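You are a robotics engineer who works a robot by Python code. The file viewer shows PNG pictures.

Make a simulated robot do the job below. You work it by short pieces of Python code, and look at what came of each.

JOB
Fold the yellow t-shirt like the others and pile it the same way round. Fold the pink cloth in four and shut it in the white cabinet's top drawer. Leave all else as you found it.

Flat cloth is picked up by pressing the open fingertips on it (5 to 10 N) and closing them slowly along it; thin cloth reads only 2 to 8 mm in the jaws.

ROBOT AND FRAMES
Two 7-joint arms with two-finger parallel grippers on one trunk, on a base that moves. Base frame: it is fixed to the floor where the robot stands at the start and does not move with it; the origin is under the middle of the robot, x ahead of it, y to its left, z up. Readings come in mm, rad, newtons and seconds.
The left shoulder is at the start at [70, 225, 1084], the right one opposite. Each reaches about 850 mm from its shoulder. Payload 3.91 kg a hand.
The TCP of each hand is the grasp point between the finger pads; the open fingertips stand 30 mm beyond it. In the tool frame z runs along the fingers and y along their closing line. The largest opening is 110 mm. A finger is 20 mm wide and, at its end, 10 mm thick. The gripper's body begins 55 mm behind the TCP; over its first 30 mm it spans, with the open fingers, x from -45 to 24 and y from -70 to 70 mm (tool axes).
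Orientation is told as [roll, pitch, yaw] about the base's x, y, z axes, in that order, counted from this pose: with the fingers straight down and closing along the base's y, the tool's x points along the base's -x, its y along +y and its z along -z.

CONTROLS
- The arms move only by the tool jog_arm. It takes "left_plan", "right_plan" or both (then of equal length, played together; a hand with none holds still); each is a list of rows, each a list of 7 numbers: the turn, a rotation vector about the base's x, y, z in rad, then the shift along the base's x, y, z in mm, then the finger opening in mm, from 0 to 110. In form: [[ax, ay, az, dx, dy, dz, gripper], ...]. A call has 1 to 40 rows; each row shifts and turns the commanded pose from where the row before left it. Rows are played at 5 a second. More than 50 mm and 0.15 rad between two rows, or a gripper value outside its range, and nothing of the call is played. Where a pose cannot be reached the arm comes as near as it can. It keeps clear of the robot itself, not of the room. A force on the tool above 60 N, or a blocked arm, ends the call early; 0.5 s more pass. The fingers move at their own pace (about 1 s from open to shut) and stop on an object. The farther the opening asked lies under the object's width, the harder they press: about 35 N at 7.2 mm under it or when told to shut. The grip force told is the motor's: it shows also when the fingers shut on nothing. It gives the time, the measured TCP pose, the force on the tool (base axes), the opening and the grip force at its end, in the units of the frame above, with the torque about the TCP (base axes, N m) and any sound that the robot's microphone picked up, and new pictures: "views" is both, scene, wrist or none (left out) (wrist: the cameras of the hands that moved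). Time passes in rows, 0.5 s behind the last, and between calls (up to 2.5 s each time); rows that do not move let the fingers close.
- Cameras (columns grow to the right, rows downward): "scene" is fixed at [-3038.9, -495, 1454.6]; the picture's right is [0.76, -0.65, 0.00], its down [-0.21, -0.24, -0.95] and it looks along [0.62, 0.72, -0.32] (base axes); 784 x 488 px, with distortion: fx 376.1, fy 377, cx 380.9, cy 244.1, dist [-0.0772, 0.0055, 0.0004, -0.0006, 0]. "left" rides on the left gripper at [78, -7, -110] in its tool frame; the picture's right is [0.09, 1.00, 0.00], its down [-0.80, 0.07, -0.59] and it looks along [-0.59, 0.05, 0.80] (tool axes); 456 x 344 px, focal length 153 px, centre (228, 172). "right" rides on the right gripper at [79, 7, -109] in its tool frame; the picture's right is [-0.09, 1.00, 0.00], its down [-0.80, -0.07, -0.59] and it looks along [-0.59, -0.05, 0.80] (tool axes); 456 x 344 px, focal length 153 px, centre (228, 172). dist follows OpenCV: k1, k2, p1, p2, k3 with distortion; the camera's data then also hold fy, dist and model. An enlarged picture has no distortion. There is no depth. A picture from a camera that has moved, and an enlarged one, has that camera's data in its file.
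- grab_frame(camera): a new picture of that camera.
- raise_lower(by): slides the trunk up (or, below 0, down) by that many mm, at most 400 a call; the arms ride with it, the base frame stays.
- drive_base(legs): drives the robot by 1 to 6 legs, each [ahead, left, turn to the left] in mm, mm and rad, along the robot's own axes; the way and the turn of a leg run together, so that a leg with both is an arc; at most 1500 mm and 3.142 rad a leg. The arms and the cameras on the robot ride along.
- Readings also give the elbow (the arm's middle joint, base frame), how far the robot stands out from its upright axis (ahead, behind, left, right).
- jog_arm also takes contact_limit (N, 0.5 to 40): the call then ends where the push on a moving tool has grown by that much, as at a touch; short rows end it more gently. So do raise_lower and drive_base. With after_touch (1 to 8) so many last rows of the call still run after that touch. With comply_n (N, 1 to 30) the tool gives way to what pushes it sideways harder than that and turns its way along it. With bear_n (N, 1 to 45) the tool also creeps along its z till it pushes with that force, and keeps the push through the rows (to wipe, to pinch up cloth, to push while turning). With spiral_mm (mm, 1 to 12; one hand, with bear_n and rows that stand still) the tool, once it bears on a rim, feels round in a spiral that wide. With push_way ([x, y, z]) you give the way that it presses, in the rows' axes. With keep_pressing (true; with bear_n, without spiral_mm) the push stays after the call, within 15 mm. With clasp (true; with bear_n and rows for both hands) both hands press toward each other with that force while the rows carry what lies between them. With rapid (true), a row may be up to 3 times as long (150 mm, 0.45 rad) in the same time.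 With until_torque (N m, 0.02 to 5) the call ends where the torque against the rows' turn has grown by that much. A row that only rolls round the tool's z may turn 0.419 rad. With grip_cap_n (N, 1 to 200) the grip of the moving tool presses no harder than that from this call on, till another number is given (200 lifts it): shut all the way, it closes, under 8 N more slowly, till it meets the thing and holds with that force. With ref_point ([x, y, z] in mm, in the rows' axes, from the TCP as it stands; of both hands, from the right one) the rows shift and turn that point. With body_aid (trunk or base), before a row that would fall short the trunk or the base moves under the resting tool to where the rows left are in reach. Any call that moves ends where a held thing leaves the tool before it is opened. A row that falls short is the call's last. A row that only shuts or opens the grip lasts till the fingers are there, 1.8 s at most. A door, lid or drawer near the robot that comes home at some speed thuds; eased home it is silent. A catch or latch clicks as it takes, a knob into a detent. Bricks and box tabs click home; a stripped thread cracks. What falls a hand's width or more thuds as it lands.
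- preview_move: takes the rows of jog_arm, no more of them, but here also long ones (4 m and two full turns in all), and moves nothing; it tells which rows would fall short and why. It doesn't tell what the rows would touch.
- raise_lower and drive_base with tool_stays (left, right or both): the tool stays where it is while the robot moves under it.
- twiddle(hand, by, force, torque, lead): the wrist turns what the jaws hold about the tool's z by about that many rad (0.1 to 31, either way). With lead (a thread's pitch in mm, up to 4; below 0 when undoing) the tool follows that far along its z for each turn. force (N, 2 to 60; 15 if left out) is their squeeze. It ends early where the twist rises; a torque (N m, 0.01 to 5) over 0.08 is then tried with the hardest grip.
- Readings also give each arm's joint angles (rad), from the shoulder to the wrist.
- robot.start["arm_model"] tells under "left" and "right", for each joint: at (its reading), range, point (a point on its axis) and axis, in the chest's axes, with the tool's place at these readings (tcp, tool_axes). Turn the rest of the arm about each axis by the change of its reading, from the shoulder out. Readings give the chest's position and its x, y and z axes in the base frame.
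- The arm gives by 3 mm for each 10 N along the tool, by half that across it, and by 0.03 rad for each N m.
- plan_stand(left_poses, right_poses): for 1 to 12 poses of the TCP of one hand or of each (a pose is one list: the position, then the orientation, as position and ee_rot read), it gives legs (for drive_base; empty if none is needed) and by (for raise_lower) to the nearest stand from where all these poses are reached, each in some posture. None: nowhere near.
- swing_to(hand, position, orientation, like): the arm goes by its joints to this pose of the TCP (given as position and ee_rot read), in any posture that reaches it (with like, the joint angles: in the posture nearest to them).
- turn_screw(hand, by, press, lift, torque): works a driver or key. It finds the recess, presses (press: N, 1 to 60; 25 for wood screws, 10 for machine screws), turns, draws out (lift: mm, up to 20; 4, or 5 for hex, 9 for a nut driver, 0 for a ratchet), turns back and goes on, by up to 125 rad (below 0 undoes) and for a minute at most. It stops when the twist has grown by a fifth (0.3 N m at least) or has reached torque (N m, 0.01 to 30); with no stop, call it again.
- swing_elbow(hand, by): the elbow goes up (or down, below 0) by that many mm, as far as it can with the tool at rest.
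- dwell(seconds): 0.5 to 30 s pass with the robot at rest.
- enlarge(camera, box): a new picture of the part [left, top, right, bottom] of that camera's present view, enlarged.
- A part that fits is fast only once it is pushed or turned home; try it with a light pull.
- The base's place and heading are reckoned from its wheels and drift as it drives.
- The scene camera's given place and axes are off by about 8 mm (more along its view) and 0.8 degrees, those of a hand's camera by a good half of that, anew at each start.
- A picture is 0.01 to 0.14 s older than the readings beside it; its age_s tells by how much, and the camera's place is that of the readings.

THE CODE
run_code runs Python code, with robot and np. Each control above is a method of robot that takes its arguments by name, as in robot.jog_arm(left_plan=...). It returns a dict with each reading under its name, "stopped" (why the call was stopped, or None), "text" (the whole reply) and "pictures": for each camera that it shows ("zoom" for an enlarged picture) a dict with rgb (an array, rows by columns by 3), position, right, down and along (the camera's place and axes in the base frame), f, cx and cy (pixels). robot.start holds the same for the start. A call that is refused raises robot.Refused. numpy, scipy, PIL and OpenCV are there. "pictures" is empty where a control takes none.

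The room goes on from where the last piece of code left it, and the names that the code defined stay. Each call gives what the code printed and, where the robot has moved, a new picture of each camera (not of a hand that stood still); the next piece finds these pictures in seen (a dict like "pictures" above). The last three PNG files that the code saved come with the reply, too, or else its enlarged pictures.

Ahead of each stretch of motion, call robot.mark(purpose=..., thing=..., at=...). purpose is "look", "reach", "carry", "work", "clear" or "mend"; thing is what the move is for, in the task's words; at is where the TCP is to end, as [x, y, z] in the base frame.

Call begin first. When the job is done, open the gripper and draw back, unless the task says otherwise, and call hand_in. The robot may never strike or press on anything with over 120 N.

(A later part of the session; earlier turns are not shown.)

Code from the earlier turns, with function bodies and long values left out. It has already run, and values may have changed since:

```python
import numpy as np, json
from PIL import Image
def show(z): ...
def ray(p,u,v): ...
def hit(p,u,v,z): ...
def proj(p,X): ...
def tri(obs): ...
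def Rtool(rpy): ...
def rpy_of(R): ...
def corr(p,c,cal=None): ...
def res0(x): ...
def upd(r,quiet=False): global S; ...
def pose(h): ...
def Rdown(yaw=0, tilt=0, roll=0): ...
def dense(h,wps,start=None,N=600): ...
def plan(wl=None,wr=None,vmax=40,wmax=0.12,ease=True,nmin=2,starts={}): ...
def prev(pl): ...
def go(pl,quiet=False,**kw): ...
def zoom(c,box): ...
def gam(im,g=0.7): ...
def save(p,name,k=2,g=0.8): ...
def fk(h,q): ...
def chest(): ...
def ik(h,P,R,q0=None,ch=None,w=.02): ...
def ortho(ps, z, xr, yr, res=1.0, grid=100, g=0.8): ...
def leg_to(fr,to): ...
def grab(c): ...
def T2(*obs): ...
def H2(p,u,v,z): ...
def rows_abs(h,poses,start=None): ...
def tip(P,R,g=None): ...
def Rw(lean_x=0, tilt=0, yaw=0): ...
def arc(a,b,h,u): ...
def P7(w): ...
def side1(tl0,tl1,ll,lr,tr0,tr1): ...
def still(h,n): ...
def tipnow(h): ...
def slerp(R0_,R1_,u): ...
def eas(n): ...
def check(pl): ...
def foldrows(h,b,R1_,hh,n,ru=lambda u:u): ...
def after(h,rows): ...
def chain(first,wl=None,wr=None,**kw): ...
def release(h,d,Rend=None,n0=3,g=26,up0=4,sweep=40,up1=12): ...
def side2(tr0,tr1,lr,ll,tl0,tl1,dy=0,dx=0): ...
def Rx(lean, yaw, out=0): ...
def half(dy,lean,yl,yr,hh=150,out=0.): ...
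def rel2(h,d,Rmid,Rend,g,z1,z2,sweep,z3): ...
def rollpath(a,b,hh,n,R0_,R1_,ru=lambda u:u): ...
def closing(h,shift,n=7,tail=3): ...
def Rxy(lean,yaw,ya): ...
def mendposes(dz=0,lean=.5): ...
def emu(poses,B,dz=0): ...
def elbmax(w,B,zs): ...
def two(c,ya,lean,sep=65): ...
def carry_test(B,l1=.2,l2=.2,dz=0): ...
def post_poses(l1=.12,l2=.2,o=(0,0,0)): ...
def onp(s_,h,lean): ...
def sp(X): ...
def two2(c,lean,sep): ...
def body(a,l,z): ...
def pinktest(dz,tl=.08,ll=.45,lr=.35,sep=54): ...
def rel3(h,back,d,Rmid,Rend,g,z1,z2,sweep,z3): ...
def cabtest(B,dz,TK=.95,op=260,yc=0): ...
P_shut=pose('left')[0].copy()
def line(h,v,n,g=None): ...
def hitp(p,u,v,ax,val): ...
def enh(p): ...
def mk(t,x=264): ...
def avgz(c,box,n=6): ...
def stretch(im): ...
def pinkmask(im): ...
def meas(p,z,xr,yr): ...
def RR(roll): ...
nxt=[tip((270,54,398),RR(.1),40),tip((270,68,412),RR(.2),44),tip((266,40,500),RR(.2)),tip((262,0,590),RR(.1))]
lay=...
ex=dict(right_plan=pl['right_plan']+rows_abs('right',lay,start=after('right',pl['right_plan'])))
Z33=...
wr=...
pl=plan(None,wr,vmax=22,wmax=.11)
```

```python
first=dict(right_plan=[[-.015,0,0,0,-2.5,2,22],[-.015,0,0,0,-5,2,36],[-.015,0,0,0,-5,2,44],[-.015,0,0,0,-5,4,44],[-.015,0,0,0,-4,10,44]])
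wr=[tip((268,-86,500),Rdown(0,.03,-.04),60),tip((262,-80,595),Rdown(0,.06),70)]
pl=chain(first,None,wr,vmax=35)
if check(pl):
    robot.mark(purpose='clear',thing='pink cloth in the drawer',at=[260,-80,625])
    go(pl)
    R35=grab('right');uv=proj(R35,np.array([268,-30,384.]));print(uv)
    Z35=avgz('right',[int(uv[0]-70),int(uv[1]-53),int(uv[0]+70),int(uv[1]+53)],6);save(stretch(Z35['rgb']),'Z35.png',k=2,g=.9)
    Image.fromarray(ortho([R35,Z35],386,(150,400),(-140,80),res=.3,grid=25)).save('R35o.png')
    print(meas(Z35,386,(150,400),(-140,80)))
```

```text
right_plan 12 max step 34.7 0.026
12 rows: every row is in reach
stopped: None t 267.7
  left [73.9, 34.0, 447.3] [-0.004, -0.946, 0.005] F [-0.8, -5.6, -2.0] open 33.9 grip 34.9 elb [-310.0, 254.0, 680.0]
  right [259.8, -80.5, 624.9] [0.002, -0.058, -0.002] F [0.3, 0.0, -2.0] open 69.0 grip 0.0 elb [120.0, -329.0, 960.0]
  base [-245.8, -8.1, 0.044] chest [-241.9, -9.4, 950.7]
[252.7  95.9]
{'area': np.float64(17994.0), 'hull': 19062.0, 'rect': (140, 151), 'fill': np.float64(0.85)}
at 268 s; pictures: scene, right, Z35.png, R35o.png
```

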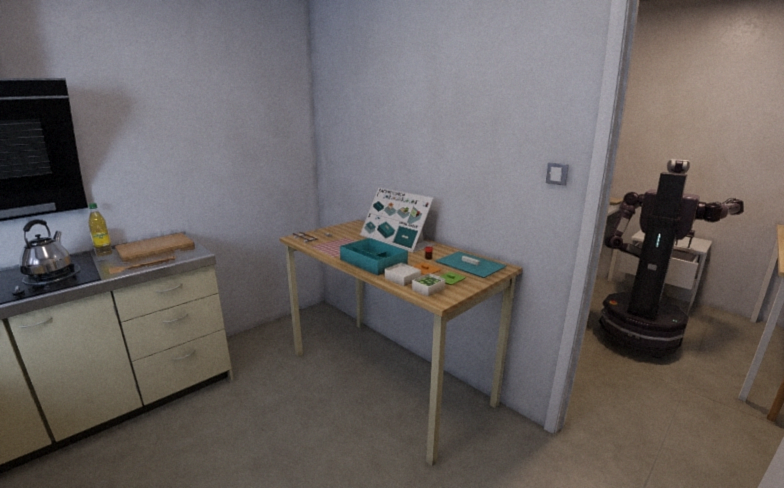

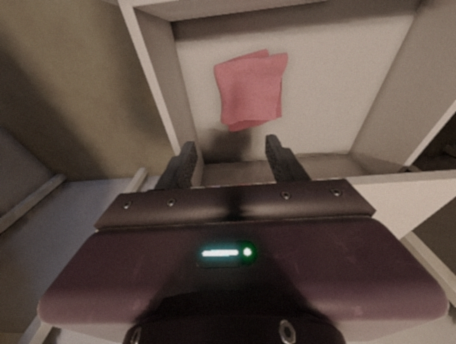

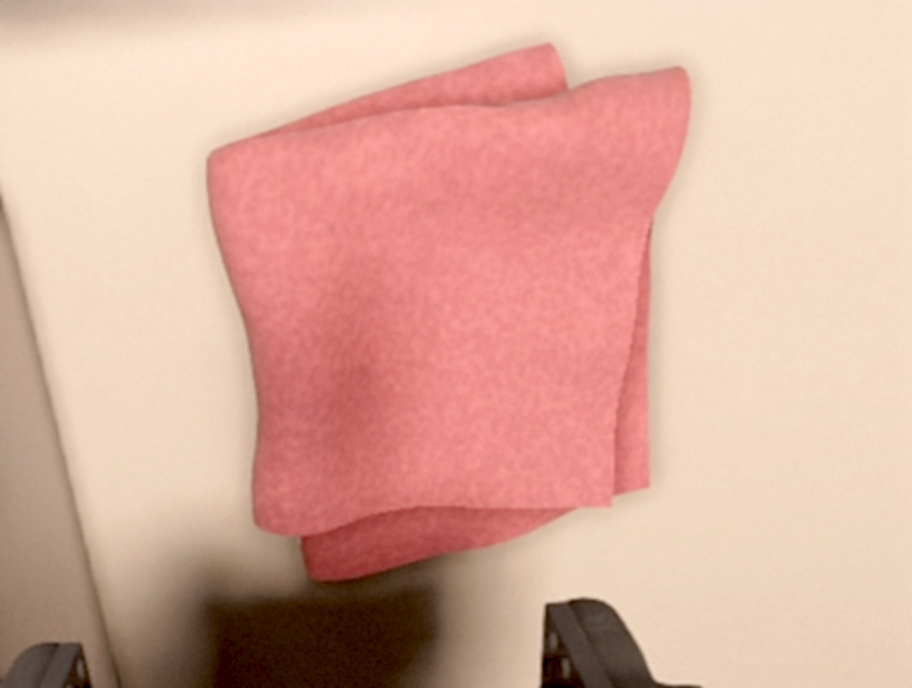

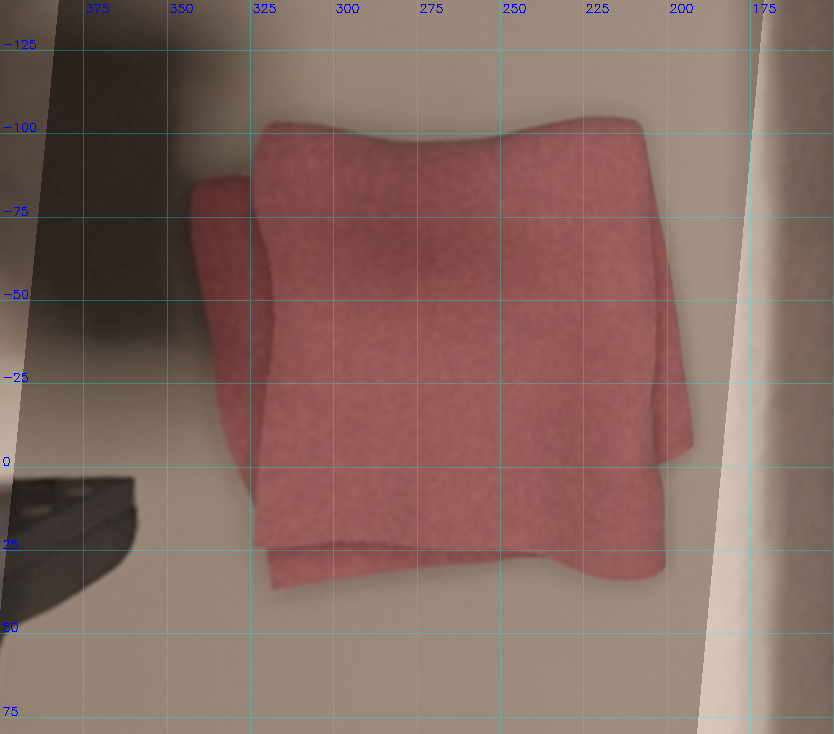

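```python
n=14
pl=dict(left_plan=line('left',[252,0,0],n),right_plan=line('right',[-95,-125,70],n,g=70))
ex=dict(left_plan=pl['left_plan']+[[0,0,0,20,0,0,0]],right_plan=pl['right_plan']+[[0,0,0,0,0,0,70]])
if check(ex):
    robot.mark(purpose='work',thing="white cabinet's top drawer, push shut",at=[344,34,447])
    r=go(pl,comply_n=8);print(r['text'][-250:])
    if r['stopped'] is None:
        d=P_shut[0]+3-pose('left')[0][0];k=int(np.ceil(d/3))
        r=go(dict(left_plan=[[0,0,0,round(d/k,2),0,0,0]]*k),contact_limit=14);print(r['text'][-250:])
    print(P_shut,pose('left')[0])
    save(grab('right'),'a.png');save(stretch(avgz('scene',[660,225,730,305],3)['rgb']),'c.png',1)
```

```text
left_plan 15 max step 20.6 0.0
right_plan 15 max step 14.0 0.0
15 rows: every row is in reach
stopped: None t 271.0
  left [326.5, 33.6, 447.3] [-0.004, -0.948, 0.005] F [-2.3, -4.0, -0.2] open 33.9 grip 35.1 elb [-132.0, 188.0, 657.0]
  right [164.1, -206.2, 694.3] [0.002, -0.059, -0.002] F [0.9, 1.6, -0.7] open 69.0 grip 0.1 elb [24.0, -463.0, 981.0]
  base [-245.8, -8.1, 0.044] chest [-241.5, -10.3, 950.6]
vel left (down, up): [-448.0, 492.0]
robot x, y, heading: [-245.8, -8.1, 0.044]
stands out: [600.0, 260.0, 280.0, 540.0]
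chest position: [-241.5, -10.3, 950.6]
chest axes: [[0.9989, 0.0465, -0.0031], [-0.0465, 0.9989, 0.0017], [0.0032, -0.0016, 1.0]]
stopped: None t 272.7
  left [343.8, 33.6, 447.3] [-0.003, -0.949, 0.005] F [-7.6, -4.1, 0.0] open 33.9 grip 34.3 elb [-117.0, 183.0, 660.0]
  right [163.5, -205.7, 694.6] [0.002, -0.059, -0.002] F [1.1, 1.2, -0.8] open 69.0 grip 0.1 elb [24.0, -463.0, 981.0]
  base [-246.0, -8.1, 0.044] chest [-242.3, -10.2, 950.7]
n, up): [-448.0, 492.0]
robot x, y, heading: [-246.0, -8.1, 0.044]
stands out: [620.0, 260.0, 280.0, 540.0]
chest position: [-242.3, -10.2, 950.7]
chest axes: [[0.9989, 0.0467, -0.0025], [-0.0467, 0.9989, 0.0017], [0.0026, -0.0015, 1.0]]
heard: click
[344.   33.5 447. ] [343.8  33.6 447.3]
at 273 s; pictures: scene, right, left, a.png, c.png
```

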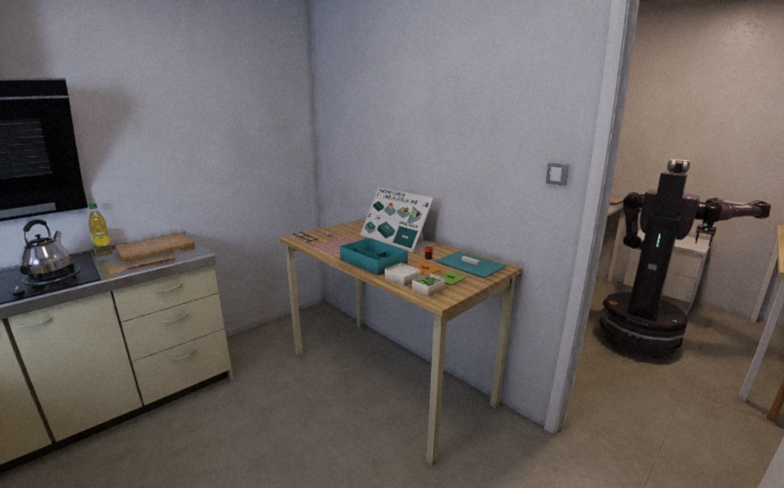

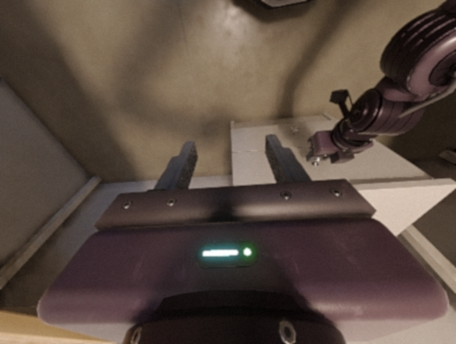

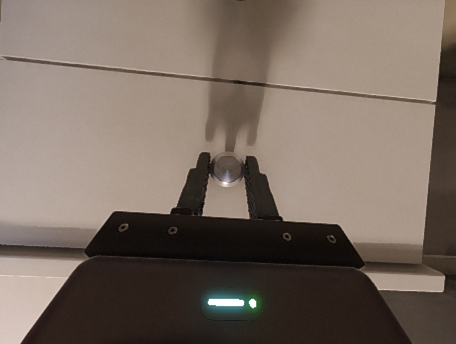

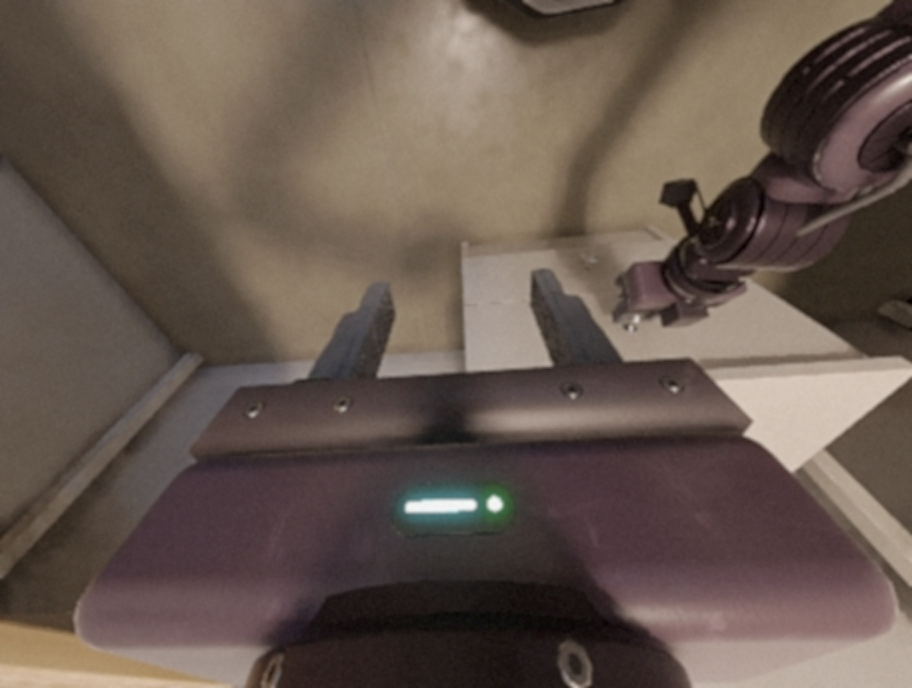

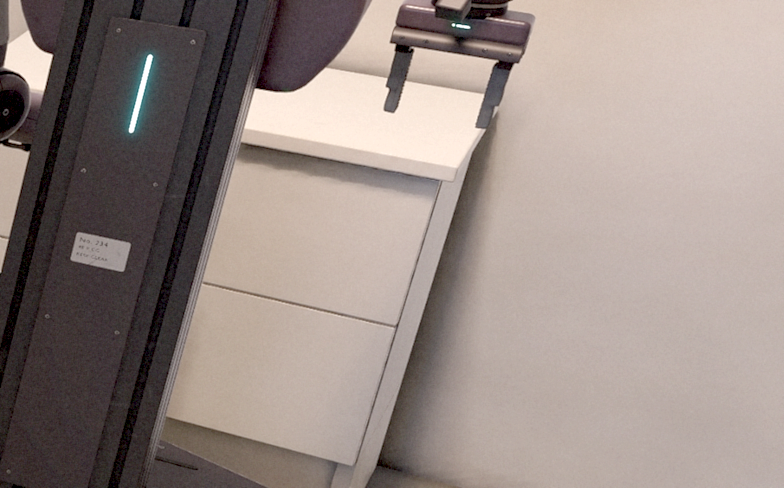

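```python
first=dict(left_plan=[[0,0,0,-1,0,0,66]])
P,R=pose('left')
wl=[(P-45*R[:,2],R,66),(P-130*R[:,2]+[0,35,25],R,70)]
pl=chain(first,wl,None,vmax=28)
if check(pl):
    robot.mark(purpose='clear',thing="white cabinet's top drawer knob",at=wl[-1][0].round().tolist())
    r=go(pl);print(r['text'][-120:])
    save(grab('left'),'a.png');save(stretch(avgz('scene',[610,200,730,310],3)['rgb']),'c.png',1)
```

```text
left_plan 8 max step 29.4 0.0
8 rows: every row is in reach
stopped: None t 276.5
  left [241.0, 69.8, 547.7] [0.0, -0.948, 0.005] F [-1.5, -0.7, -2.1] open 69.0 grip 0.0 elb [-218.0, 238.0, 653.0]
  right [164.3, -205.5, 694.5] [0.002, -0.059, -0.002] F [0.7, 1.3, -1.0] open 69.0 grip 0.0 elb [24.0, -463.0, 981.0]
  base [-245.8, -8.1, 0.044] chest [-241.8, -9.7, 950.7]
sition: [-241.8, -9.7, 950.7]
chest axes: [[0.9989, 0.0466, -0.0029], [-0.0466, 0.9989, 0.0011], [0.0029, -0.0009, 1.0]]
at 277 s; pictures: scene, left, a.png, c.png
```

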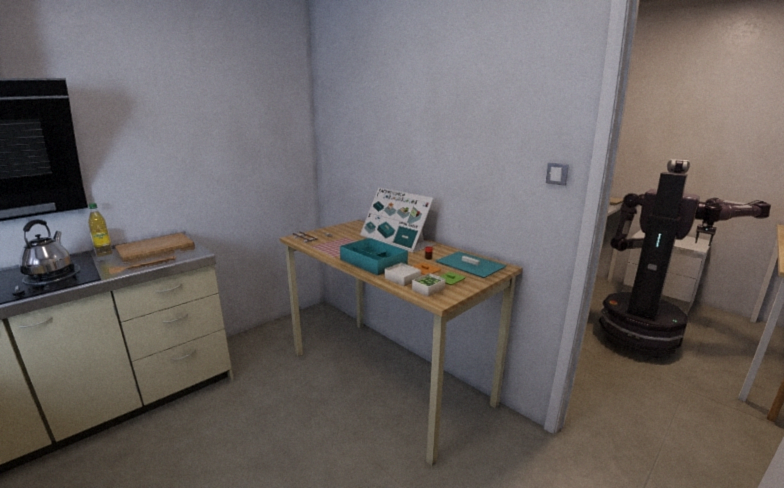

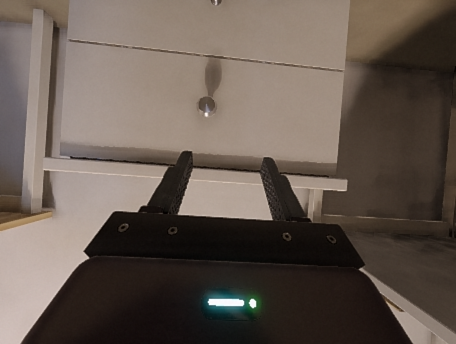

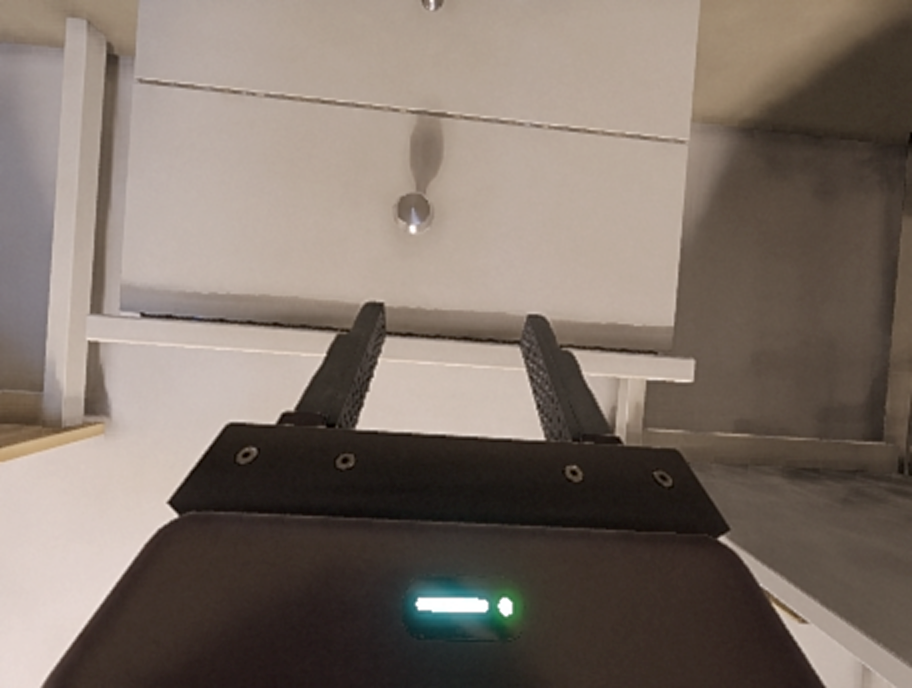

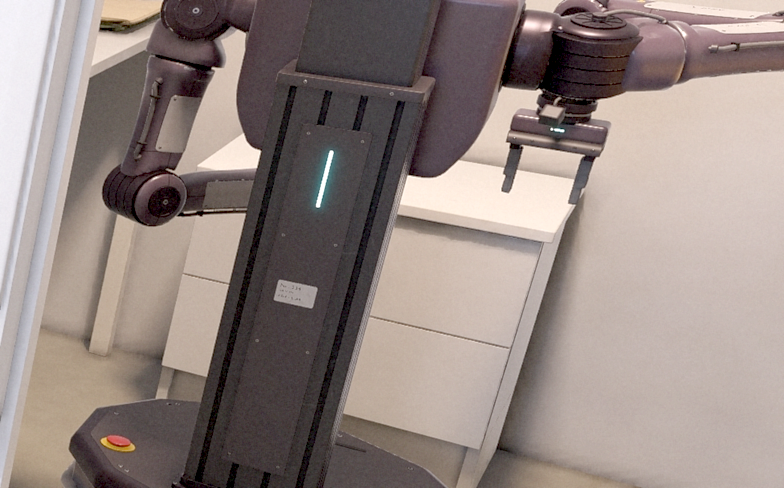

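Request:
hand_in()

```text
Handed in.
```

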